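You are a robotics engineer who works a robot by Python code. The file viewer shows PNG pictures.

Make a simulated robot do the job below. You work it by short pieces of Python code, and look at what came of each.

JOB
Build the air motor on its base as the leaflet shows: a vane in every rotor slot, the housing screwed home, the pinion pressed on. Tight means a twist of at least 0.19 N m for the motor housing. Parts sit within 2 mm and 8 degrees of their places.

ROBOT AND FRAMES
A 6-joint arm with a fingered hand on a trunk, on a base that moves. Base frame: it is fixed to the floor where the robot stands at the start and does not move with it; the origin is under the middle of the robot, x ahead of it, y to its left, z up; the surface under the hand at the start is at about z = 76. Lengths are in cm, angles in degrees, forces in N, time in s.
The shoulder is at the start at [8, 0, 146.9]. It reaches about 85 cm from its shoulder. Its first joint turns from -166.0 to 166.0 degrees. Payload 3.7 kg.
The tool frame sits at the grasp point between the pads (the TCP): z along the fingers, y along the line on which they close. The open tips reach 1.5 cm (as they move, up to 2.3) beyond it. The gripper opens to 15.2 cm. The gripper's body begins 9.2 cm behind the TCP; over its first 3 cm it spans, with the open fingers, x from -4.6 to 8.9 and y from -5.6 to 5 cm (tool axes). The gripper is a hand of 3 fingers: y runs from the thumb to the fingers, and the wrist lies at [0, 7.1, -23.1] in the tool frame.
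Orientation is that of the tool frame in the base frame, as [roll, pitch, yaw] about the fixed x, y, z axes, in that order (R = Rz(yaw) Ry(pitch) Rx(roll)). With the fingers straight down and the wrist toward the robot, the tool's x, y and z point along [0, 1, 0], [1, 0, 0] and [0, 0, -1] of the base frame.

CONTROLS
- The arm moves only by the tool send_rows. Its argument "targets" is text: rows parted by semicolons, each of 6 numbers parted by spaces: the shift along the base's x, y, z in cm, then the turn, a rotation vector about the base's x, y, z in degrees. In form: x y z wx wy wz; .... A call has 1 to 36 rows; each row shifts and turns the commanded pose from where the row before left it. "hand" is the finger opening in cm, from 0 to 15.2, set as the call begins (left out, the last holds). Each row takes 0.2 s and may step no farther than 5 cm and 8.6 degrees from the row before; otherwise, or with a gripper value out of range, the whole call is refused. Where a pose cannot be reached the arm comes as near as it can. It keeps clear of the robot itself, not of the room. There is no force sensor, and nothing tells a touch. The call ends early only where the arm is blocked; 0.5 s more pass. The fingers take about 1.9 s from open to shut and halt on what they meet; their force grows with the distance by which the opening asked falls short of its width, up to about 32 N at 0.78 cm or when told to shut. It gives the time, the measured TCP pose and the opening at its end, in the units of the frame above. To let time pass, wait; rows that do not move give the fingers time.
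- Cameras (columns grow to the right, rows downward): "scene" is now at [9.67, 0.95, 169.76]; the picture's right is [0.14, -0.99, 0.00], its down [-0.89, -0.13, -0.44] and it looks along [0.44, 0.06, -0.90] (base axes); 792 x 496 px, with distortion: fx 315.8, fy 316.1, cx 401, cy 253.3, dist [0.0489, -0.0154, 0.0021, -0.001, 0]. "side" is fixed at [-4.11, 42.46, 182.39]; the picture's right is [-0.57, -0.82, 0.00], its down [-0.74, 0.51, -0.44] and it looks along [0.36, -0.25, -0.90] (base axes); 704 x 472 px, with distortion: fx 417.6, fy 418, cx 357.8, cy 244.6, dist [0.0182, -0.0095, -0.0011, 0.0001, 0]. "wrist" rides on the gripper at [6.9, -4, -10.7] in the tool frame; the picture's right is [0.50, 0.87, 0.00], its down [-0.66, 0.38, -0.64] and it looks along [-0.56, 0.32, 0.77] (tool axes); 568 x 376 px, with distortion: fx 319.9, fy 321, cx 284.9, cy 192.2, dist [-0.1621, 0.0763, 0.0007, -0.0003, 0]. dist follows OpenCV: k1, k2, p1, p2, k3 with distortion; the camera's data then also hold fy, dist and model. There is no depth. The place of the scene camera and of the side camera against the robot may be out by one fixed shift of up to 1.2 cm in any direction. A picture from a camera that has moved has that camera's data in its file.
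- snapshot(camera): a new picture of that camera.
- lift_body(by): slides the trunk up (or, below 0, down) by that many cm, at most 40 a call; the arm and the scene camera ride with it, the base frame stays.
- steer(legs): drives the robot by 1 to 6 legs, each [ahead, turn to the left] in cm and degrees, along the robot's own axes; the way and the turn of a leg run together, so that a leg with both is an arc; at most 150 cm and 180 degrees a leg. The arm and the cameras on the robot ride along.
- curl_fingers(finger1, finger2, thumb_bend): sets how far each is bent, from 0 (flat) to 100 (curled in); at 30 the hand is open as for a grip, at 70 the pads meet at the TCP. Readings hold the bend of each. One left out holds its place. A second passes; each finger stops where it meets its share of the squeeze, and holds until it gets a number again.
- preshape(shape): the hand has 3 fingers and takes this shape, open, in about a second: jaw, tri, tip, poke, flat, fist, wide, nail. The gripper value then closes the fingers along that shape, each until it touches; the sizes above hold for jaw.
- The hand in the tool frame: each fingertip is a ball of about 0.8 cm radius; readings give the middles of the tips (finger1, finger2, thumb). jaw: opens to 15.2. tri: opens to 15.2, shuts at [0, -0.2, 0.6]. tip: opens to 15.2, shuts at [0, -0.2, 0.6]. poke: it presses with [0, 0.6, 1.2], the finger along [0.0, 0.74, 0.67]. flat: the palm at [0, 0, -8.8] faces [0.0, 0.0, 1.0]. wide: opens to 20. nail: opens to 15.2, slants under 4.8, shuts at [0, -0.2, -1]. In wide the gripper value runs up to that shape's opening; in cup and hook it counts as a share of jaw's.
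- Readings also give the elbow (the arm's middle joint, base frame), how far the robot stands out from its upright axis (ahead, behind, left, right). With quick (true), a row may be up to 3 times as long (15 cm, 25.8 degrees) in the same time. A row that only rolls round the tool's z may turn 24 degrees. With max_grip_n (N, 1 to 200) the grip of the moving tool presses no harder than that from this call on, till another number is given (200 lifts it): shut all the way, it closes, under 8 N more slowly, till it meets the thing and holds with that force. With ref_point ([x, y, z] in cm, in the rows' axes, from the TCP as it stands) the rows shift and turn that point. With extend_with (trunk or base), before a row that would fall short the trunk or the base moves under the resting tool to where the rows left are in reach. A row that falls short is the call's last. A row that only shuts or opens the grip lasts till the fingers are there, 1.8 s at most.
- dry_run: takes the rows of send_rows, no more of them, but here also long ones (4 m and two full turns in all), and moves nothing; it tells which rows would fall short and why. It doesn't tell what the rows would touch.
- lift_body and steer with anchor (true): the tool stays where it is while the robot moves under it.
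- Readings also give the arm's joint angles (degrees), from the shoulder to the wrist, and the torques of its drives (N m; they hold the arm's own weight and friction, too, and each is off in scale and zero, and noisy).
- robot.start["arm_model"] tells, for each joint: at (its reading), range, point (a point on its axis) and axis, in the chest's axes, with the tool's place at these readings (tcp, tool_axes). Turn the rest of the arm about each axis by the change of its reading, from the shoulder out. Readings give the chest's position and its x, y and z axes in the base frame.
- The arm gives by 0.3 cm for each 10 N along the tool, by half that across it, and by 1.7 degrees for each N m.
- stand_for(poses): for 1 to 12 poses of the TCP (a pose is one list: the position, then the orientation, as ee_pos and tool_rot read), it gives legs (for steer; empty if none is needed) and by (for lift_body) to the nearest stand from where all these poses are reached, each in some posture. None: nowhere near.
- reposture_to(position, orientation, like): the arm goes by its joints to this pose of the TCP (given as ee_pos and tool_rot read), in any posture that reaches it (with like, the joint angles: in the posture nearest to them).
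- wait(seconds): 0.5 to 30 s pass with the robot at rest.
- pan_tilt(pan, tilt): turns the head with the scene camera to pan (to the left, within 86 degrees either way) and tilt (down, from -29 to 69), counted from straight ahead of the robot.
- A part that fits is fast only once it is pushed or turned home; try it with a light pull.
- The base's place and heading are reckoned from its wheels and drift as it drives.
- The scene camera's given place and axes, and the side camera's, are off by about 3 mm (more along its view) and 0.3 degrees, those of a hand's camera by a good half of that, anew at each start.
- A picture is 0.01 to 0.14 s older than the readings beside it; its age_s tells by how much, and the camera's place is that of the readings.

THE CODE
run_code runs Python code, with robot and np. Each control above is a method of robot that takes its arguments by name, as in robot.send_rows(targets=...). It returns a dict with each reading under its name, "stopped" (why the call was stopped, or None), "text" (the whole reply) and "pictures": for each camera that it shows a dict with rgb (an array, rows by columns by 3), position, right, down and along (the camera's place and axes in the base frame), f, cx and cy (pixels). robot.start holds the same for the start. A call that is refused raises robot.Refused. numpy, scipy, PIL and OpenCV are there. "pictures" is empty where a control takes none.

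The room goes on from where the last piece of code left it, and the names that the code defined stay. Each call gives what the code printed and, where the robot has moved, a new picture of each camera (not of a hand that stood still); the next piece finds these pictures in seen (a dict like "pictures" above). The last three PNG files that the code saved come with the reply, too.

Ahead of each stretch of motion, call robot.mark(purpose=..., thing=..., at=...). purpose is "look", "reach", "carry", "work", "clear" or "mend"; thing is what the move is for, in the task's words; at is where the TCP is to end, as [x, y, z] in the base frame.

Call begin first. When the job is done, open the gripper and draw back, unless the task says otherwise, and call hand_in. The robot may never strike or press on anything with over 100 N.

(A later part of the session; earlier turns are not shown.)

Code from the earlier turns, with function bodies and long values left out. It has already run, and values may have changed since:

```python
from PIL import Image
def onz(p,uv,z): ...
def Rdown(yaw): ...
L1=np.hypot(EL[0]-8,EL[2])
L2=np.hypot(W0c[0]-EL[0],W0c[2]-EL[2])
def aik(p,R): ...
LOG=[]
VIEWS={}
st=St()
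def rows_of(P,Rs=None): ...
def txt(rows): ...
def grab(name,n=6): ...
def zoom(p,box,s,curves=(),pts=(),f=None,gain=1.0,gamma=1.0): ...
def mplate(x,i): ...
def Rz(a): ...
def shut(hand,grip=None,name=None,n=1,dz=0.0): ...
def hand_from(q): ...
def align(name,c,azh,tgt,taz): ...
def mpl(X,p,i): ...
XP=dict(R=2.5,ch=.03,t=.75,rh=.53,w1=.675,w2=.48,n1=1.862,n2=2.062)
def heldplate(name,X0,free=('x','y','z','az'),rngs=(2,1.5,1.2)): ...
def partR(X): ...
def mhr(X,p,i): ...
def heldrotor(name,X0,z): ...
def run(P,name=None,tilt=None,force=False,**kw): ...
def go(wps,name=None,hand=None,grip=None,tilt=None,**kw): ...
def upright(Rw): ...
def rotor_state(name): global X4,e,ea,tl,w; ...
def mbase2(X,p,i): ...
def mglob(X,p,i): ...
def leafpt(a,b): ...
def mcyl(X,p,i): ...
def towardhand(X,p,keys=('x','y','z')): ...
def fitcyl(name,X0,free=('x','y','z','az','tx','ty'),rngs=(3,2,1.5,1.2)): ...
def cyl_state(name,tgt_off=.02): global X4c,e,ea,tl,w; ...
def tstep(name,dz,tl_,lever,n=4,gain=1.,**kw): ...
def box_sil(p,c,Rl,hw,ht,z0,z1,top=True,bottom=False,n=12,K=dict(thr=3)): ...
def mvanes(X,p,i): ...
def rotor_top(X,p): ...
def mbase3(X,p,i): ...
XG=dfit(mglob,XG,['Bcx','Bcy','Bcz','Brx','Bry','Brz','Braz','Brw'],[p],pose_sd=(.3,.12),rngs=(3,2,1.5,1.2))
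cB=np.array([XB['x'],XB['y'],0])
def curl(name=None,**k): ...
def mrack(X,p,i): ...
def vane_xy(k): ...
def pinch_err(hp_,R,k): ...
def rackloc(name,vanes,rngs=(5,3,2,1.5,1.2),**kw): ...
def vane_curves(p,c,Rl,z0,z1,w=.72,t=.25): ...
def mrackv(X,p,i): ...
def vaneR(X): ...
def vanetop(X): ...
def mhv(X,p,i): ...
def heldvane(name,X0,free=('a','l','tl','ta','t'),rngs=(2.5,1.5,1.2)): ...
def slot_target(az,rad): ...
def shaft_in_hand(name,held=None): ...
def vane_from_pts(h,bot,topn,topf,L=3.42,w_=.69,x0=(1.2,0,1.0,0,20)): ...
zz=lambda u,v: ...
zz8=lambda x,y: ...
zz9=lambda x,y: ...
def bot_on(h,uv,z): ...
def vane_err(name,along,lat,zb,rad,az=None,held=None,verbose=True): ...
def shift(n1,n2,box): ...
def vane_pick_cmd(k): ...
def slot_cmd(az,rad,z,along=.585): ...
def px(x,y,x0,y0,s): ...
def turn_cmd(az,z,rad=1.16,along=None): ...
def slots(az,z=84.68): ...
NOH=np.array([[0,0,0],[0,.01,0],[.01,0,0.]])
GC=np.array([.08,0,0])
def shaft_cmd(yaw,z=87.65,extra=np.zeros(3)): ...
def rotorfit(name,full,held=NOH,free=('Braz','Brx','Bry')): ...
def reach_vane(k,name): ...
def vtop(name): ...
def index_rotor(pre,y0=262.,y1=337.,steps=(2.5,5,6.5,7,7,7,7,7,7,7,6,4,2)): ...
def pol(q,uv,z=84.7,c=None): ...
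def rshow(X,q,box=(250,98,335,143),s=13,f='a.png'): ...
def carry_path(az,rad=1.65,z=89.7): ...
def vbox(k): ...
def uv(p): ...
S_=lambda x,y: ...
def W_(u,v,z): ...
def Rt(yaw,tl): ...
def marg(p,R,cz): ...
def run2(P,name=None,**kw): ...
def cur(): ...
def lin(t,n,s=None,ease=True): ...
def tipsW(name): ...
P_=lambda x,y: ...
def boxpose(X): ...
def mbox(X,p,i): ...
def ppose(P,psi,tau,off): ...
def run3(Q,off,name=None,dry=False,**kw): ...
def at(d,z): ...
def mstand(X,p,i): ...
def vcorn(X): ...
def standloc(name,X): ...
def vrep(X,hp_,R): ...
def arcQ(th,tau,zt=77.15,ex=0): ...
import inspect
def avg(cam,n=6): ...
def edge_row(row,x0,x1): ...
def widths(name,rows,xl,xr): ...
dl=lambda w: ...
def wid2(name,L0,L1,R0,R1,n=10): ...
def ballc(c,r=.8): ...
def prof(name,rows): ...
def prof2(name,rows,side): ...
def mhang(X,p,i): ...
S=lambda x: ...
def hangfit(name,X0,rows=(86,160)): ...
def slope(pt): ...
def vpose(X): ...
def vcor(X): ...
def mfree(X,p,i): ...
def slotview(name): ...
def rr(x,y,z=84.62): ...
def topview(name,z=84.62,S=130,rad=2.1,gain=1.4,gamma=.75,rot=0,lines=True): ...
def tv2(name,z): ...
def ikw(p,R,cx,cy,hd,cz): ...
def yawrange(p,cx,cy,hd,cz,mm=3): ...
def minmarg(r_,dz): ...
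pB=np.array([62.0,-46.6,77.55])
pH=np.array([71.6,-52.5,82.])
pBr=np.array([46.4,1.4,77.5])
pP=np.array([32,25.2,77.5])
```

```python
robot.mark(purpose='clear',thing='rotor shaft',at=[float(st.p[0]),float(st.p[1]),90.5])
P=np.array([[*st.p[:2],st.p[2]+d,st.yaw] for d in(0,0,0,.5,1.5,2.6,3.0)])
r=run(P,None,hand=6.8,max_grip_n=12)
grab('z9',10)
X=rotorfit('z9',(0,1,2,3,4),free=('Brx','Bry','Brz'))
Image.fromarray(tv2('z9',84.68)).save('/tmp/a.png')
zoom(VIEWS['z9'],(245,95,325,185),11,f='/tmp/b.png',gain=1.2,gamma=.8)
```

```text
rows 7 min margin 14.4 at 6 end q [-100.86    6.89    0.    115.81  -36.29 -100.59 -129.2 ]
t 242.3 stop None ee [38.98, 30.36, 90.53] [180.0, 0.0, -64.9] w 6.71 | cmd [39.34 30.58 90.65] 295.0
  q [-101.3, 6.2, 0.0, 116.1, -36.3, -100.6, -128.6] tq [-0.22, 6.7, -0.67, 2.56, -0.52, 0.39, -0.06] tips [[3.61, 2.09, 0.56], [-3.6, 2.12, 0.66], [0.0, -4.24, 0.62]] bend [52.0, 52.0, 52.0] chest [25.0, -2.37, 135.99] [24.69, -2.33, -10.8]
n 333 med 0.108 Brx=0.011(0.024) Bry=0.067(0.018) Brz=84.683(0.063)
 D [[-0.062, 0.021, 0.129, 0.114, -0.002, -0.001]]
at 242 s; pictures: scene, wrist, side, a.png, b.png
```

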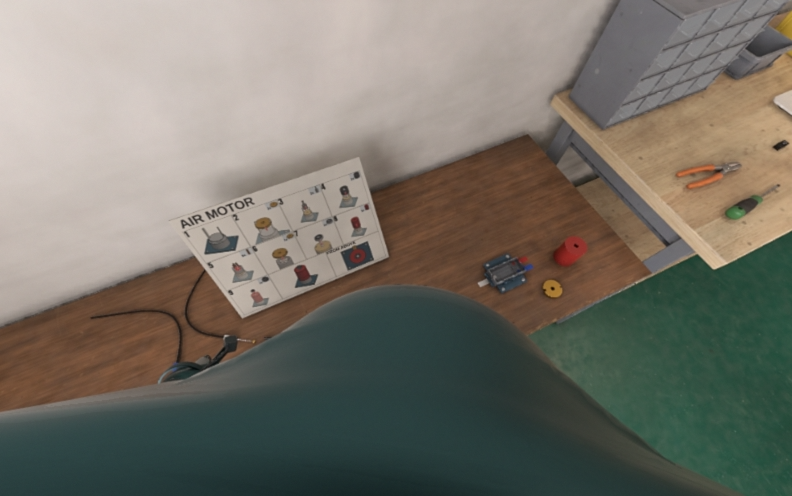

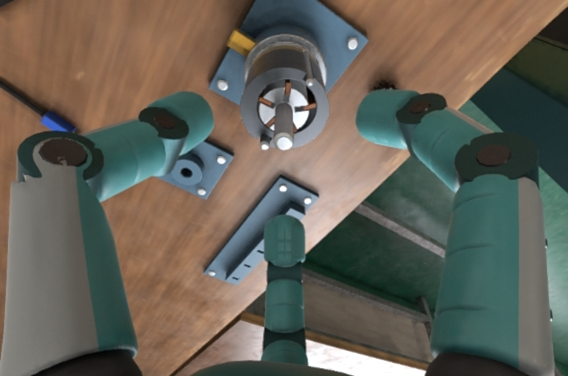

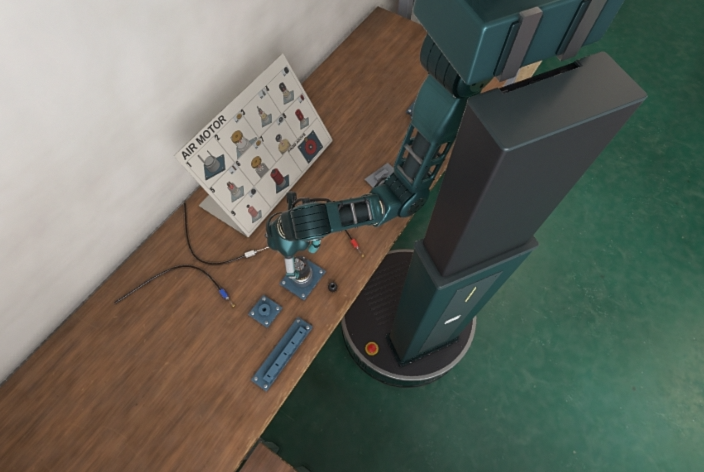

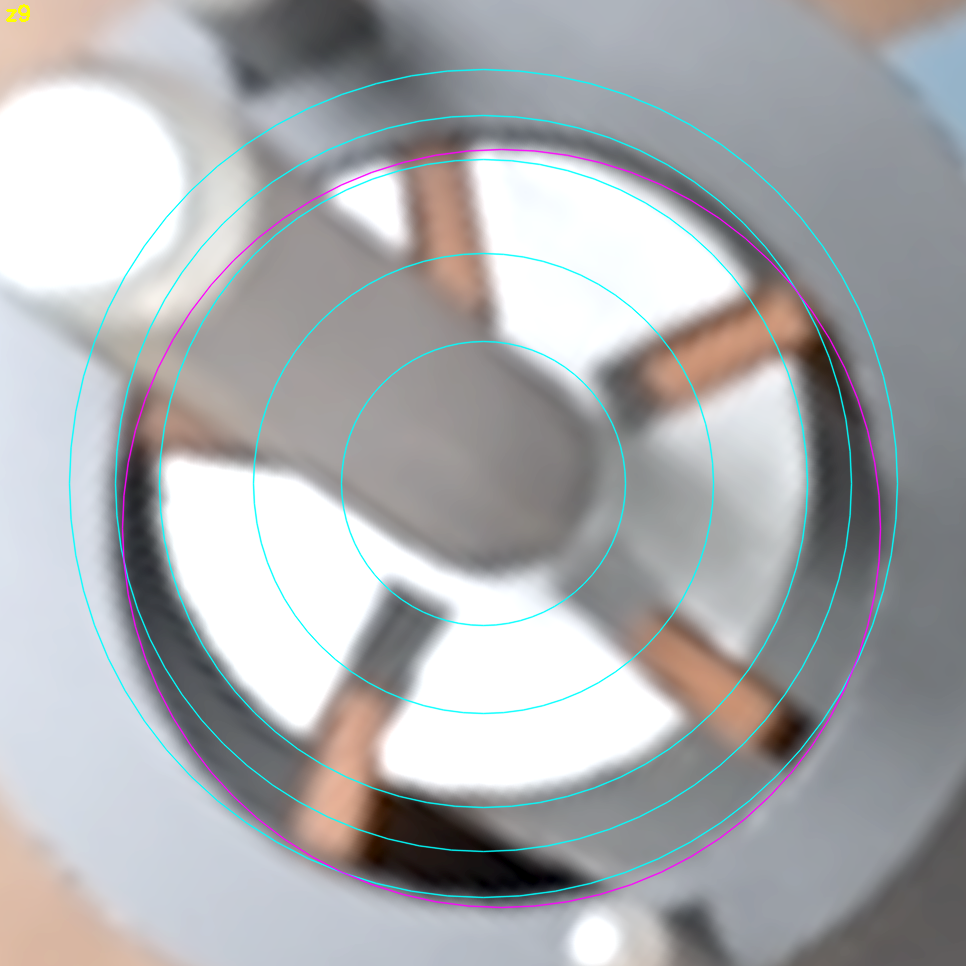

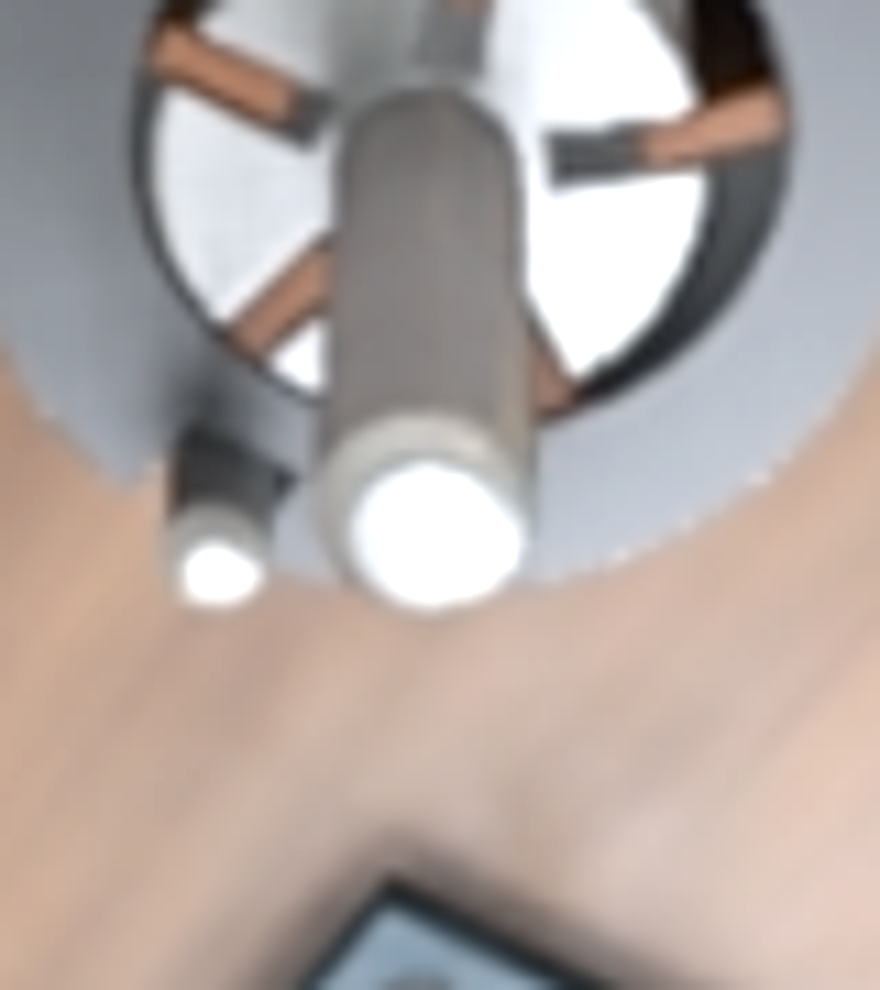

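```python
exb=np.array([.2,.1,0])
t=shaft_cmd(296,extra=exb)
robot.mark(purpose='mend',thing='rotor (square the vanes in their slots)',at=t[:3].round(1).tolist())
s=np.r_[st.p,st.yaw]
r=run(np.array([s+(t-s)*f for f in(.1,.35,.65,.9,1)]),None,hand=2.2)
r=shut(.3,14,'z10')
hp_,R,s=shaft_in_hand('z10',held=NOH);print(s,'grip centre',hp_+R@GC-cB)
```

```text
rows 5 min margin 15.0 at 0 end q [-100.76    4.82    0.    111.41  -35.35  -94.8  -126.17]
t 243.8 stop None ee [39.0, 30.45, 87.55] [179.7, -0.1, -64.0] w 2.18 | cmd [39.34 30.58 87.65] 296.0
  q [-101.2, 4.5, 0.0, 111.5, -35.4, -95.1, -125.7] tq [-0.23, 5.77, -0.57, 2.99, -0.55, 0.45, -0.03] tips [[1.55, 0.89, 0.49], [-1.52, 0.88, 0.5], [-0.08, -1.82, 0.57]] bend [66.0, 66.0, 64.0] chest [25.01, -2.37, 135.99] [24.69, -2.33, -10.8]
rows 1 min margin 20.2 at 0 end q [-100.78    4.82    0.    111.41  -35.35  -94.81 -126.16]
t 245.1 stop None ee [39.0, 30.45, 87.51] [179.7, -0.1, -64.0] w 0.99 | cmd [39.34 30.58 87.65] 296.0
  q [-101.3, 4.5, 0.0, 111.5, -35.4, -95.0, -125.7] tq [-0.25, 6.38, -0.47, 3.08, -0.61, 0.56, -0.04] tips [[1.06, 0.63, 0.48], [-0.88, 0.49, 0.46], [0.0, -1.0, 0.47]] bend [69.0, 69.0, 68.0] chest [25.01, -2.36, 135.99] [24.69, -2.33, -10.8]
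n 165 med 0.141 
 D [[-0.115, -0.091, -0.006, 0.183, -0.046, -0.145]]
 hand [38.85, 30.362, 87.569] [ -0.18   0.1  -64.06] minus cmd [-0.493, -0.219, -0.081] dyaw -0.06
 shaft top in hand: along 0.026 lat 0.010 z 0.511
[0.02 0.02 0.51] grip centre [-0.05  0.01 87.57]
at 245 s; pictures: scene, wrist, side
```

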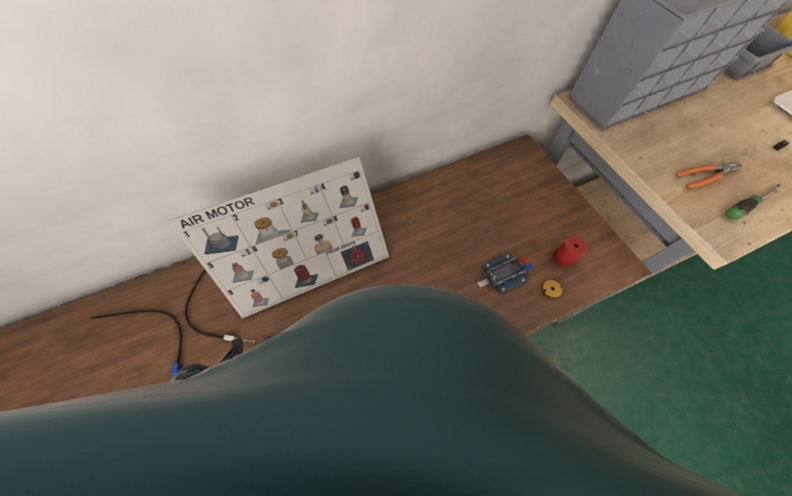

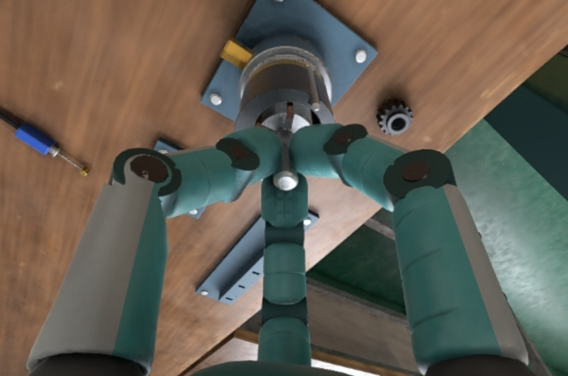

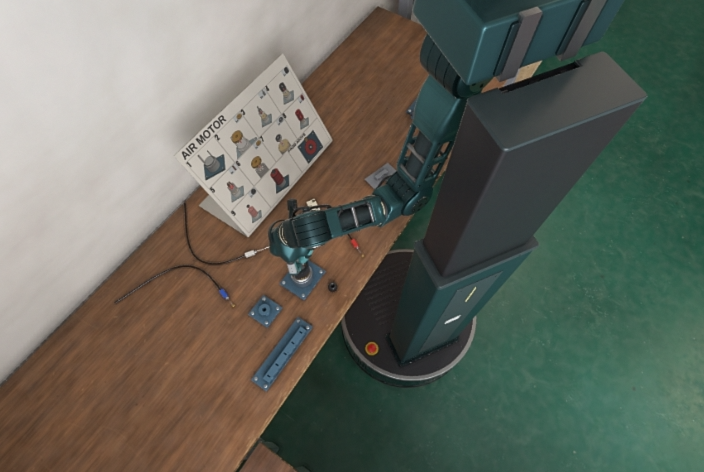

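```python
exc=np.array([.22,.17,0])
ys=[295,293,290.5,288,285,282,279,276,273,270.5,268,266.5,266,266,267.5,269.3,270.5]
P=np.array([shaft_cmd(y,extra=exb+(exc-exb)*(296-y)/30) for y in ys])
r=run(P,'z11')
hp_,R,s=shaft_in_hand('z11',held=NOH);print(s,'grip centre',hp_+R@GC-cB)
Image.fromarray(tv2('z11',84.68)).save('/tmp/a.png')
```

```text
rows 17 min margin 3.5 at 12 end q [-101.9     9.71    0.    105.02  -42.81 -108.93 -106.22]
t 249.0 stop None ee [39.19, 30.46, 87.56] [179.9, -0.1, -89.5] w 1.0 | cmd [39.39 30.61 87.65] 270.5
  q [-102.2, 9.3, 0.0, 105.0, -42.6, -109.0, -105.8] tq [-0.29, 7.01, -0.46, 3.0, -0.64, 0.36, -0.04] tips [[1.06, 0.63, 0.48], [-0.88, 0.49, 0.46], [0.0, -1.0, 0.47]] bend [69.0, 69.0, 68.0] chest [25.02, -2.32, 136.12] [24.69, -2.33, -10.8]
n 173 med 0.111 
 D [[0.004, -0.135, 0.104, 0.225, -0.213, -0.029]]
 hand [39.0, 30.441, 87.56] [ -0.09   0.08 -89.61] minus cmd [-0.395, -0.168, -0.09] dyaw -0.11
 shaft top in hand: along 0.011 lat -0.148 z 0.520
[ 0.08 -0.12  0.52] grip centre [ 0.07  0.08 87.56]
at 249 s; pictures: scene, wrist, side, a.png
```

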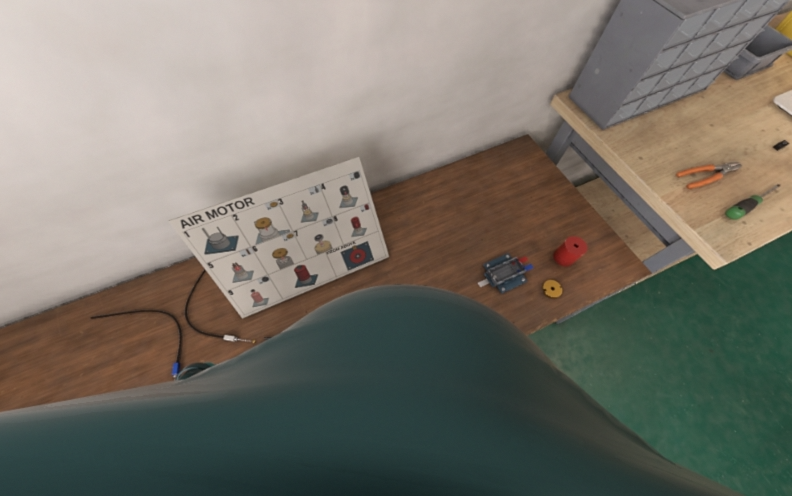

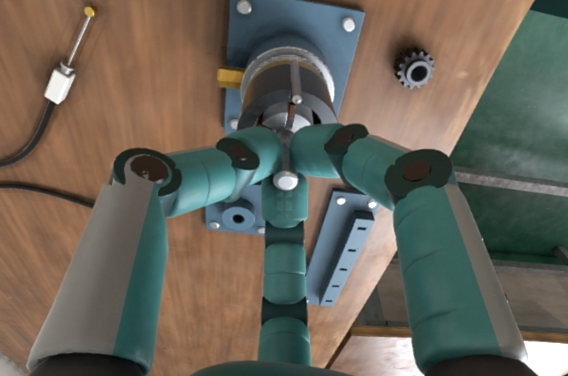

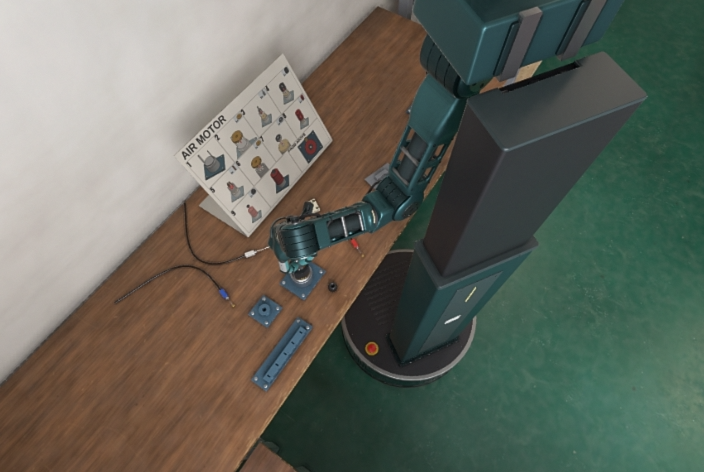

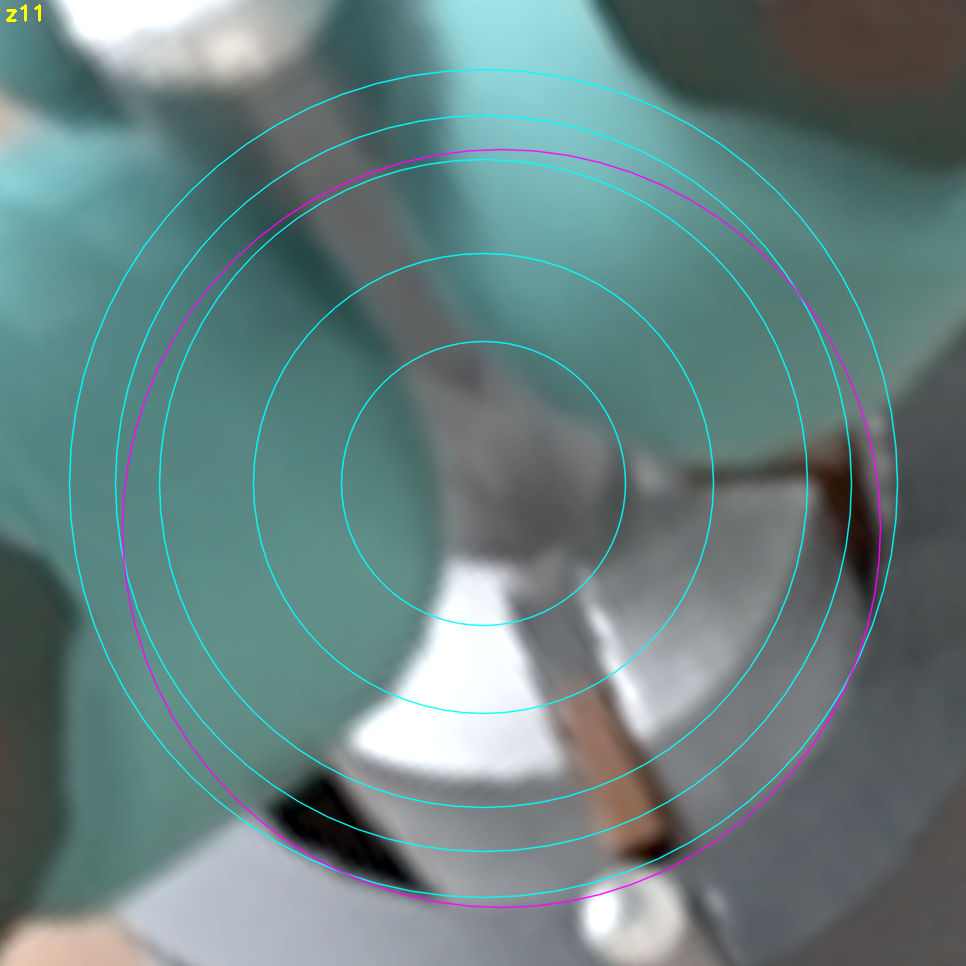

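```python
def exf(y): return np.array([.17,.10,0])*(338-y)/72+np.array([.22,.10,0])*(y-266)/72
def swing_back(name,y1=338.):
    ys=[st.yaw,st.yaw]+list(st.yaw+(y1-st.yaw)*np.array([.08,.3,.58,.85,1]))
    r=run(np.array([shaft_cmd(y,extra=exf(y)) for y in ys]),None,hand=5.2);grab(name,10)
    X=rotorfit(name,(0,1,2,3,4),free=('Brx','Bry'));hp_,R=hand_from(VIEWS[name]['q']);print('grip centre',hp_+R@GC-cB)
    Image.fromarray(tv2(name,84.66)).save('/tmp/a.png')
ys=[270.5,270.5]+list(270.5+(338-270.5)*np.array([.08,.3,.58,.85,1]))
P=np.array([shaft_cmd(y,extra=exf(y)) for y in ys]);rows,_,_=rows_of(P);print(np.round(rows,2))
print(robot.dry_run(targets=txt(rows))['text'])
```

```text
[[-0.04 -0.06  0.   -0.   -0.   -0.  ]
 [-0.   -0.    0.   -0.   -0.   -0.  ]
 [-0.    0.01  0.   -0.   -0.    5.4 ]
 [-0.01  0.02  0.    0.   -0.   14.85]
 [-0.01  0.02  0.    0.   -0.   18.9 ]
 [-0.    0.01  0.    0.   -0.   18.23]
 [ 0.    0.    0.    0.   -0.   10.12]]
every row is in reach
fingertips at the last pose, as now bent (base frame): [[39.8, 29.4, 87.0], [38.0, 30.2, 87.0], [39.4, 31.3, 87.0]]
at 249 s; pictures: scene, wrist, side
```

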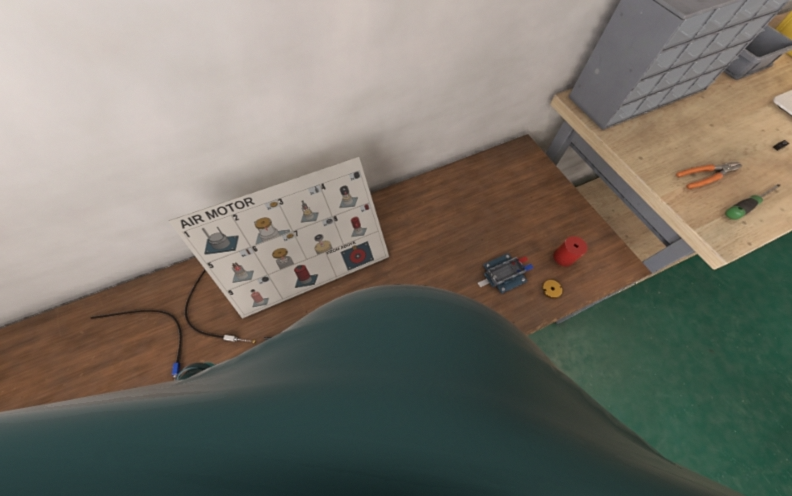

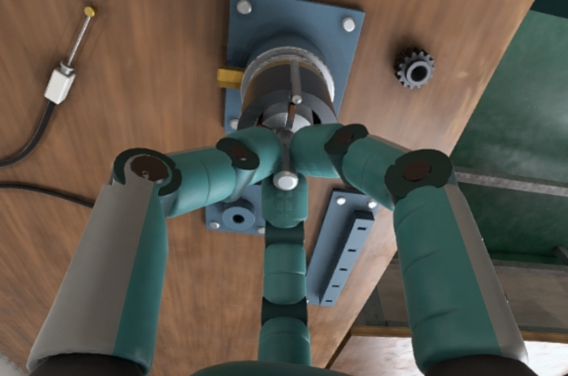

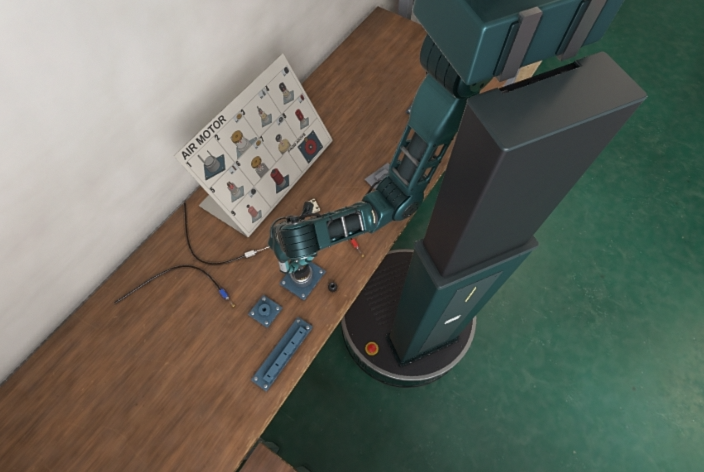

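```python
def swing_back(name,y1=338.):
    y0=st.yaw;p0=st.p.copy();P=[[*p0,y0],[*p0,y0]]+[[*p0,y0+(y1-y0)*f] for f in(.08,.32,.62,.9)]+[shaft_cmd(y1,extra=exf(y1))]
    r=run(np.array(P),None,hand=5.2);grab(name,10)
    X=rotorfit(name,(0,1,2,3,4),free=('Brx','Bry'));hp_,R=hand_from(VIEWS[name]['q']);print('grip centre',hp_+R@GC-cB)
    Image.fromarray(tv2(name,84.66)).save('/tmp/a.png')
robot.mark(purpose='mend',thing='rotor (let the bore press the vanes in)',at=shaft_cmd(338)[:3].round(1).tolist())
swing_back('z12')
```

```text
rows 7 min margin 4.9 at 6 end q [ -93.24   -0.42    0.    117.38   -9.3   -77.98 -167.06]
t 252.1 stop None ee [39.08, 30.44, 87.64] [179.7, -0.2, -22.0] w 5.1 | cmd [39.32 30.6  87.65] 338.0
  q [-93.8, -0.7, 0.0, 117.4, -9.8, -78.1, -166.7] tq [-0.46, 4.89, -0.39, 3.15, -0.29, 0.8, 0.0] tips [[2.91, 1.67, 0.63], [-3.03, 1.77, 0.55], [0.03, -3.4, 0.64]] bend [56.0, 56.0, 56.0] chest [25.01, -2.33, 136.13] [24.69, -2.33, -10.8]
n 310 med 0.114 Brx=-0.007(0.009) Bry=0.040(0.007)
 D [[-0.039, -0.036, -0.052, 0.142, -0.066, -0.075]]
grip centre [ 0.09  0.   87.52]
at 252 s; pictures: scene, wrist, side, a.png
```

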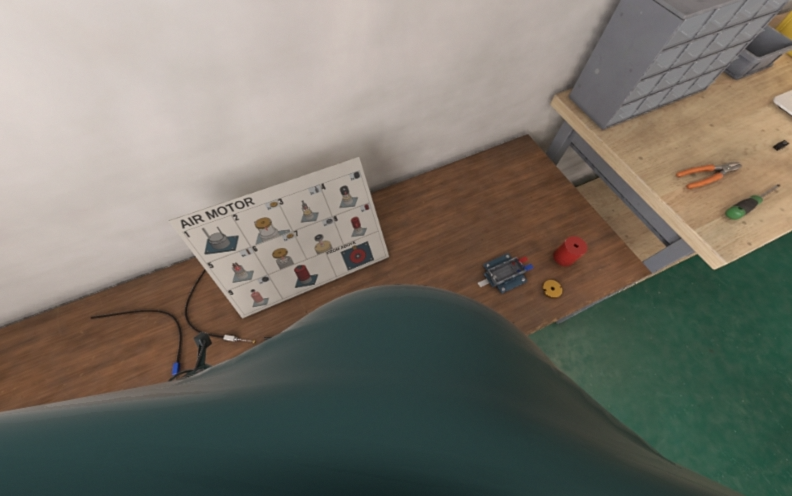

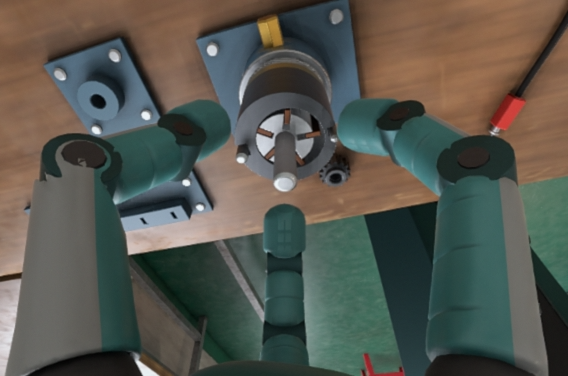

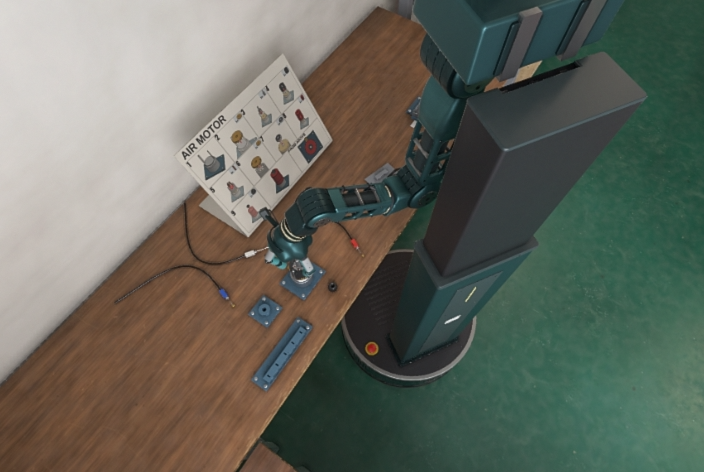

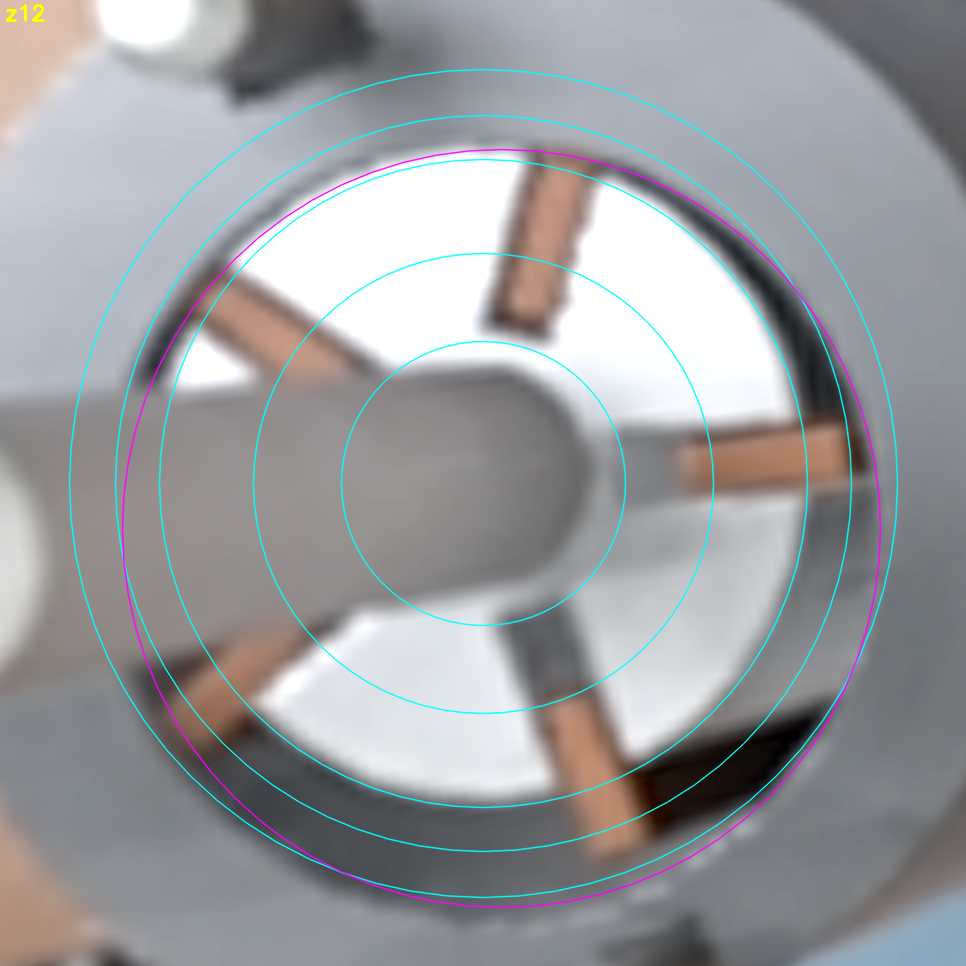

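```python
def stroke(name,y1=266.,rate=3.,back=0):
    y0=st.yaw
    shut(.3,14)
    n=int(np.ceil((y0-y1)/rate));w=np.minimum(1,np.minimum(np.arange(n+2)+.6,n+1.6-np.arange(n+2))/2.);f=np.cumsum(w)/w.sum()
    ys=list(y0+(y1-y0)*f)+([y1,y1+back*.35,y1+back*.75,y1+back] if back else [])
    r=run(np.array([shaft_cmd(y,extra=exf(y)) for y in ys]),name)
    hp_,R,s=shaft_in_hand(name,held=NOH);print(s,'grip centre',hp_+R@GC-cB)
    Image.fromarray(tv2(name,84.66)).save('/tmp/a.png')
stroke('z13')
```

```text
rows 1 min margin 4.9 at 0 end q [ -93.23   -0.41    0.    117.34   -9.29  -77.95 -167.07]
t 254.3 stop None ee [39.08, 30.41, 87.59] [179.7, -0.4, -22.1] w 0.91 | cmd [39.32 30.6  87.65] 338.0
  q [-93.8, -0.7, 0.0, 117.3, -10.0, -78.1, -166.5] tq [-0.26, 5.79, -0.51, 3.32, -0.21, 0.98, -0.04] tips [[0.81, 0.48, 0.5], [-0.89, 0.56, 0.51], [-0.04, -1.12, 0.48]] bend [70.0, 69.0, 67.0] chest [25.01, -2.34, 136.13] [24.69, -2.33, -10.8]
rows 26 min margin 3.7 at 25 end q [-101.93   10.38    0.    103.77  -43.44 -111.33 -102.6 ]
t 260.0 stop None ee [39.07, 30.43, 87.65] [179.7, 0.0, -94.2] w 0.96 | cmd [39.35 30.54 87.65] 266.0
  q [-102.2, 10.1, 0.0, 104.0, -43.1, -111.6, -102.1] tq [-0.08, 7.86, -0.45, 2.82, -0.63, 0.31, -0.08] tips [[0.81, 0.48, 0.5], [-0.89, 0.56, 0.51], [-0.01, -1.23, 0.56]] bend [70.0, 69.0, 67.0] chest [25.01, -2.33, 136.13] [24.69, -2.33, -10.8]
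n 165 med 0.130 
 D [[-0.017, -0.049, -0.059, 0.22, -0.133, -0.055]]
 hand [38.942, 30.394, 87.524] [ -0.21   0.23 -94.26] minus cmd [-0.412, -0.149, -0.126] dyaw -0.26
 shaft top in hand: along 0.003 lat -0.074 z 0.556
[ 0.04 -0.06  0.56] grip centre [ 0.    0.03 87.52]
at 260 s; pictures: scene, wrist, side, a.png
```

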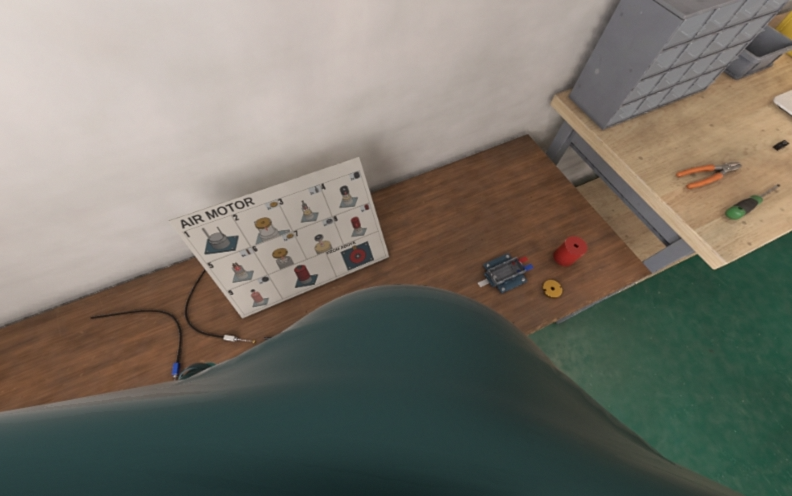

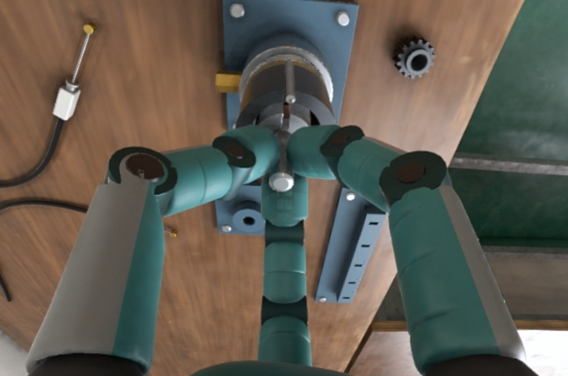

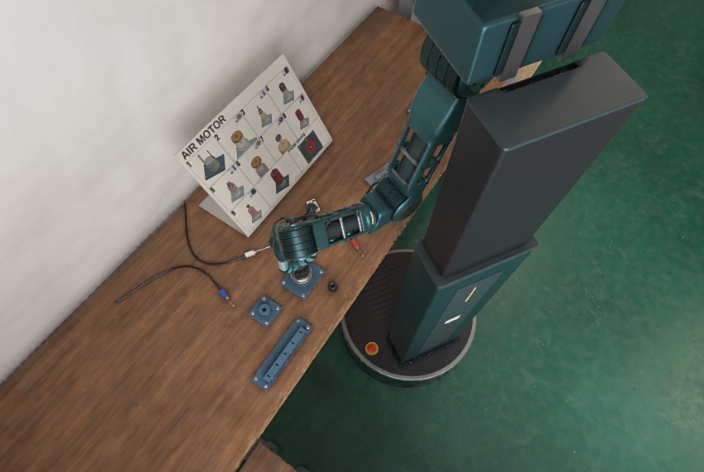

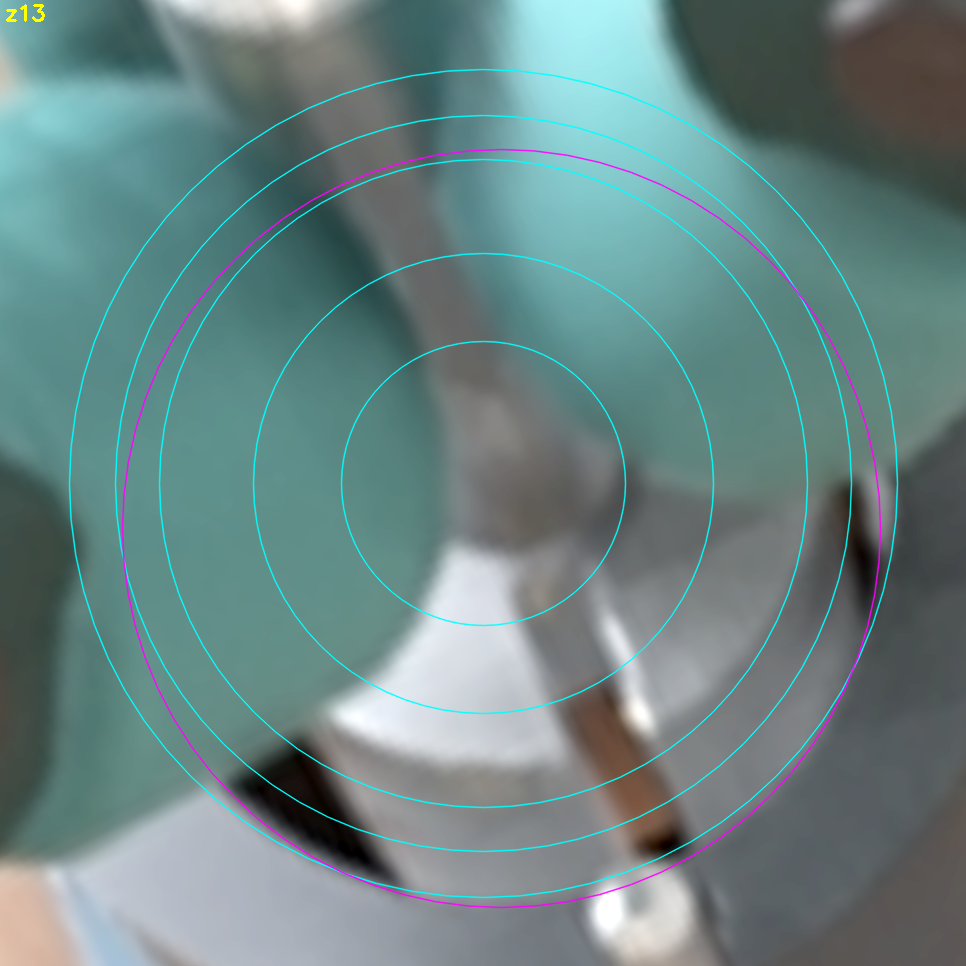

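```python
r=run(np.array([shaft_cmd(y,extra=exf(y)) for y in(267.5,269.3,270.5)]))
robot.mark(purpose='clear',thing='rotor shaft',at=[float(st.p[0]),float(st.p[1]),90.5])
P=np.array([[*st.p[:2],st.p[2]+d,st.yaw+a] for d,a in((0,0),(0,0),(0,0),(.5,2),(1.5,7),(2.6,12),(3.0,14))])
r=run(P,None,hand=6.8,max_grip_n=12)
grab('z14',10)
X=rotorfit('z14',(0,1,2,3,4),free=('Brx','Bry','Brz'))
Image.fromarray(tv2('z14',84.66)).save('/tmp/a.png')
```

```text
rows 3 min margin 4.5 at 0 end q [-101.98    9.5     0.    104.99  -42.77 -108.8  -105.99]
t 261.1 stop None ee [39.07, 30.42, 87.65] [179.6, -0.2, -89.6] w 0.93 | cmd [39.35 30.55 87.65] 270.5
  q [-102.2, 9.3, 0.0, 105.1, -42.5, -109.1, -105.7] tq [-0.16, 6.93, -0.44, 3.04, -0.63, 0.32, -0.03] tips [[0.81, 0.48, 0.5], [-0.89, 0.56, 0.51], [-0.01, -1.23, 0.56]] bend [70.0, 69.0, 67.0] chest [25.01, -2.32, 136.13] [24.69, -2.33, -10.8]
rows 7 min margin 6.2 at 0 end q [-101.63    8.56    0.    113.22  -40.44 -105.8  -120.95]
t 264.1 stop None ee [38.98, 30.41, 90.56] [179.6, -0.2, -75.5] w 6.86 | cmd [39.35 30.55 90.65] 284.5
  q [-102.1, 8.4, 0.0, 113.2, -40.4, -106.2, -120.6] tq [0.14, 6.79, -0.5, 2.61, -0.44, 0.52, -0.06] tips [[3.7, 2.16, 0.6], [-3.71, 2.08, 0.57], [-0.07, -4.21, 0.6]] bend [52.0, 52.0, 52.0] chest [25.01, -2.33, 136.13] [24.69, -2.33, -10.8]
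n 358 med 0.117 Brx=0.027(0.023) Bry=0.056(0.022) Brz=84.695(0.069)
 D [[-0.026, -0.075, -0.09, 0.179, -0.08, -0.059]]
at 264 s; pictures: scene, wrist, side, a.png
```

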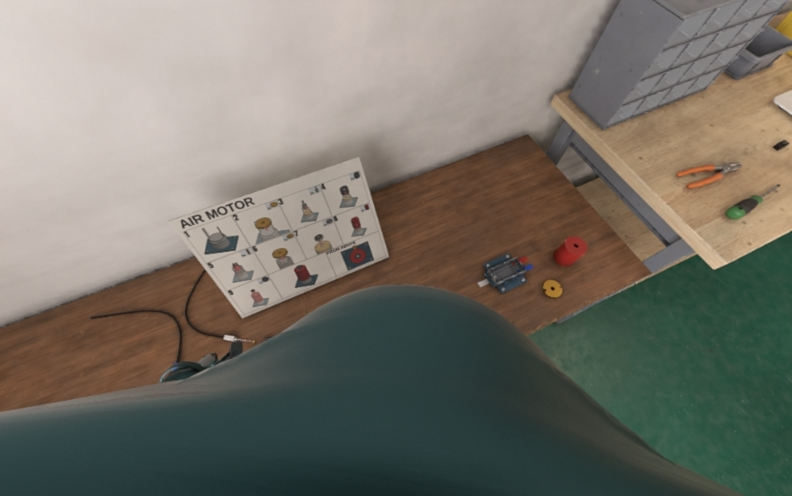

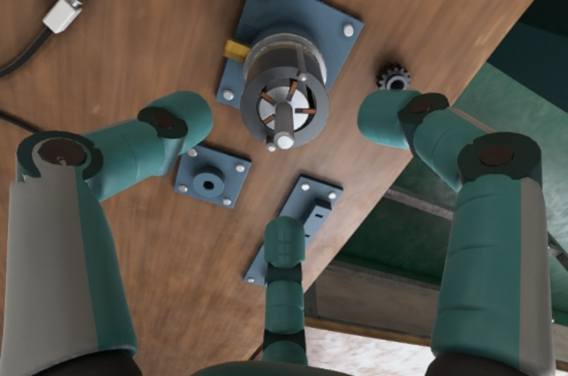

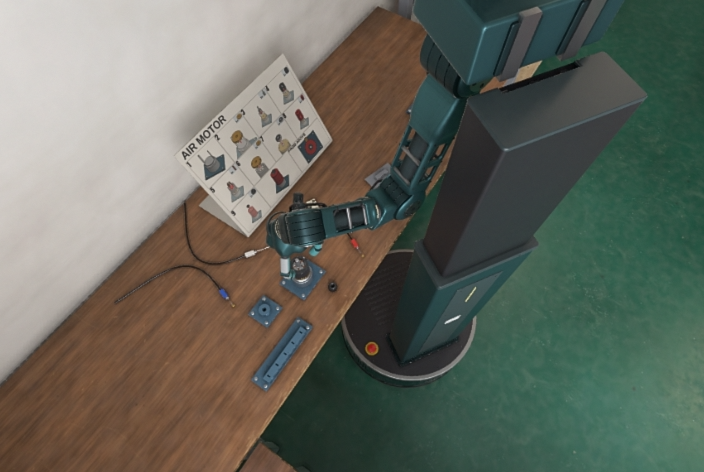

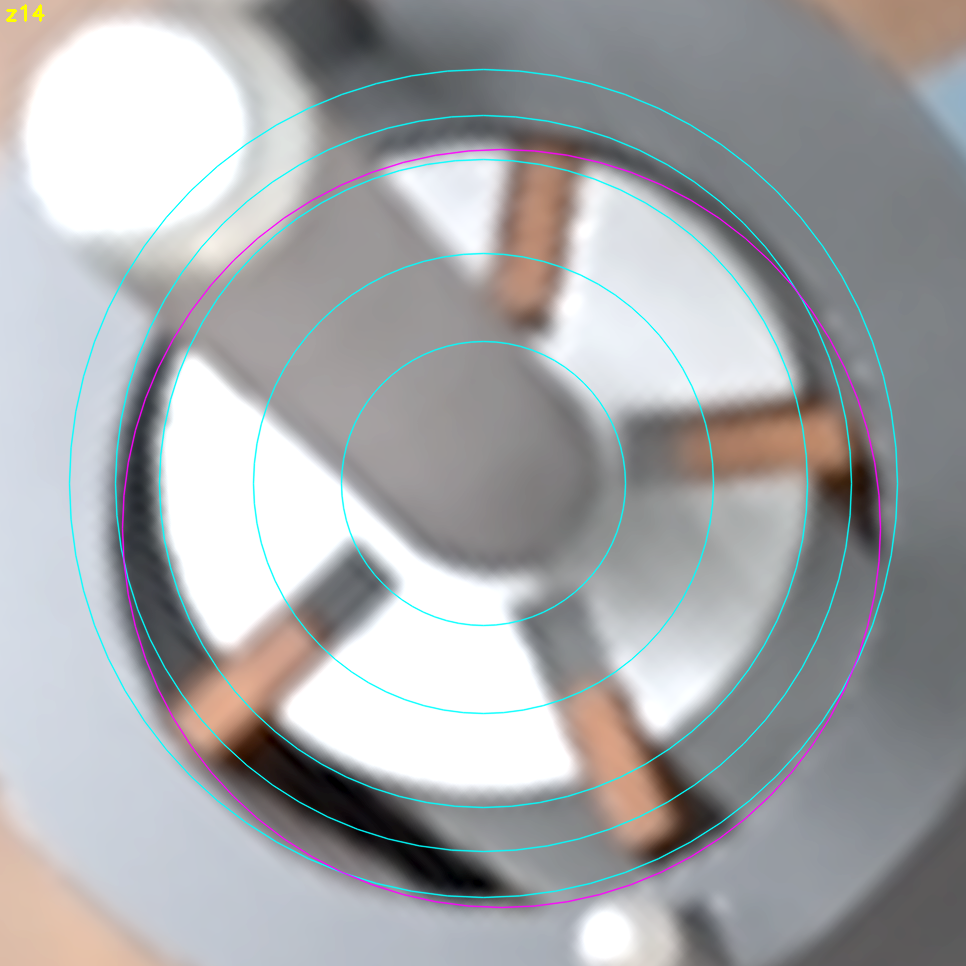

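```python
pc=avg('scene',10);ps=avg('side',10)
for nm,pt,z in(('leaf bl',(243,317),76),('leaf br',(388,257),76),('plate',(552.7,288.6),76.75),('housing top',(575.8,246),83),('valve l',(480,285),78),('valve r',(532,267),79)):
    w=onz(pc,pt,z);print(nm,w,np.round(uv(w),1))
def tri2(p1,a,p2,b):
    A=[];B=[]
    for p_,t_ in((p1,a),(p2,b)):
        C=np.array(p_['position']);d=onz(p_,t_,76)-C;d/=np.linalg.norm(d);M=np.eye(3)-np.outer(d,d);A.append(M);B.append(M@C)
    return np.linalg.lstsq(np.vstack(A),np.concatenate(B),rcond=None)[0]
for nm,a,b in(('tl',(169,221),(175,156)),('tr',(359,158),(283,54)),('bl',(243,317),(248,235)),('br',(388,257),(331,141))):
    w=tri2(pc,a,ps,b);print(nm,w,np.round(uv(w),1),'r from shoulder %.1f az %.0f'%(np.hypot(w[0]-32.9,w[1]+3.9),np.degrees(np.arctan2(w[1]+3.9,w[0]-32.9))))
zoom(pc,(470,225,610,310),9,f='/tmp/a.png')
zoom(ps,(170,50,340,240),6,f='/tmp/b.png')
```

```text
leaf bl [58.78 37.09 76.  ] [68.4 12.4]
leaf br [74.23 -1.46 76.  ] [ 68.3 -29.2]
plate [ 62.16 -46.02  76.75] [ 40.4 -65.9]
housing top [ 71.68 -52.01  83.  ] [ 47.  -75.1]
valve l [ 63.64 -26.18  78.  ] [ 49.2 -48.1]
valve r [ 67.82 -40.9   79.  ] [ 47.6 -63.3]
tl [ 72.32  42.64 102.27] [83.  12.4] r from shoulder 61.0 az 50
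tr [ 88.04   3.97 102.07] [ 83.1 -29.3] r from shoulder 55.7 az 8
bl [58.82 36.92 76.71] [68.4 12.2] r from shoulder 48.4 az 58
br [74.54 -1.33 75.92] [ 68.6 -29.2] r from shoulder 41.7 az 4
at 264 s; pictures: a.png, b.png
```

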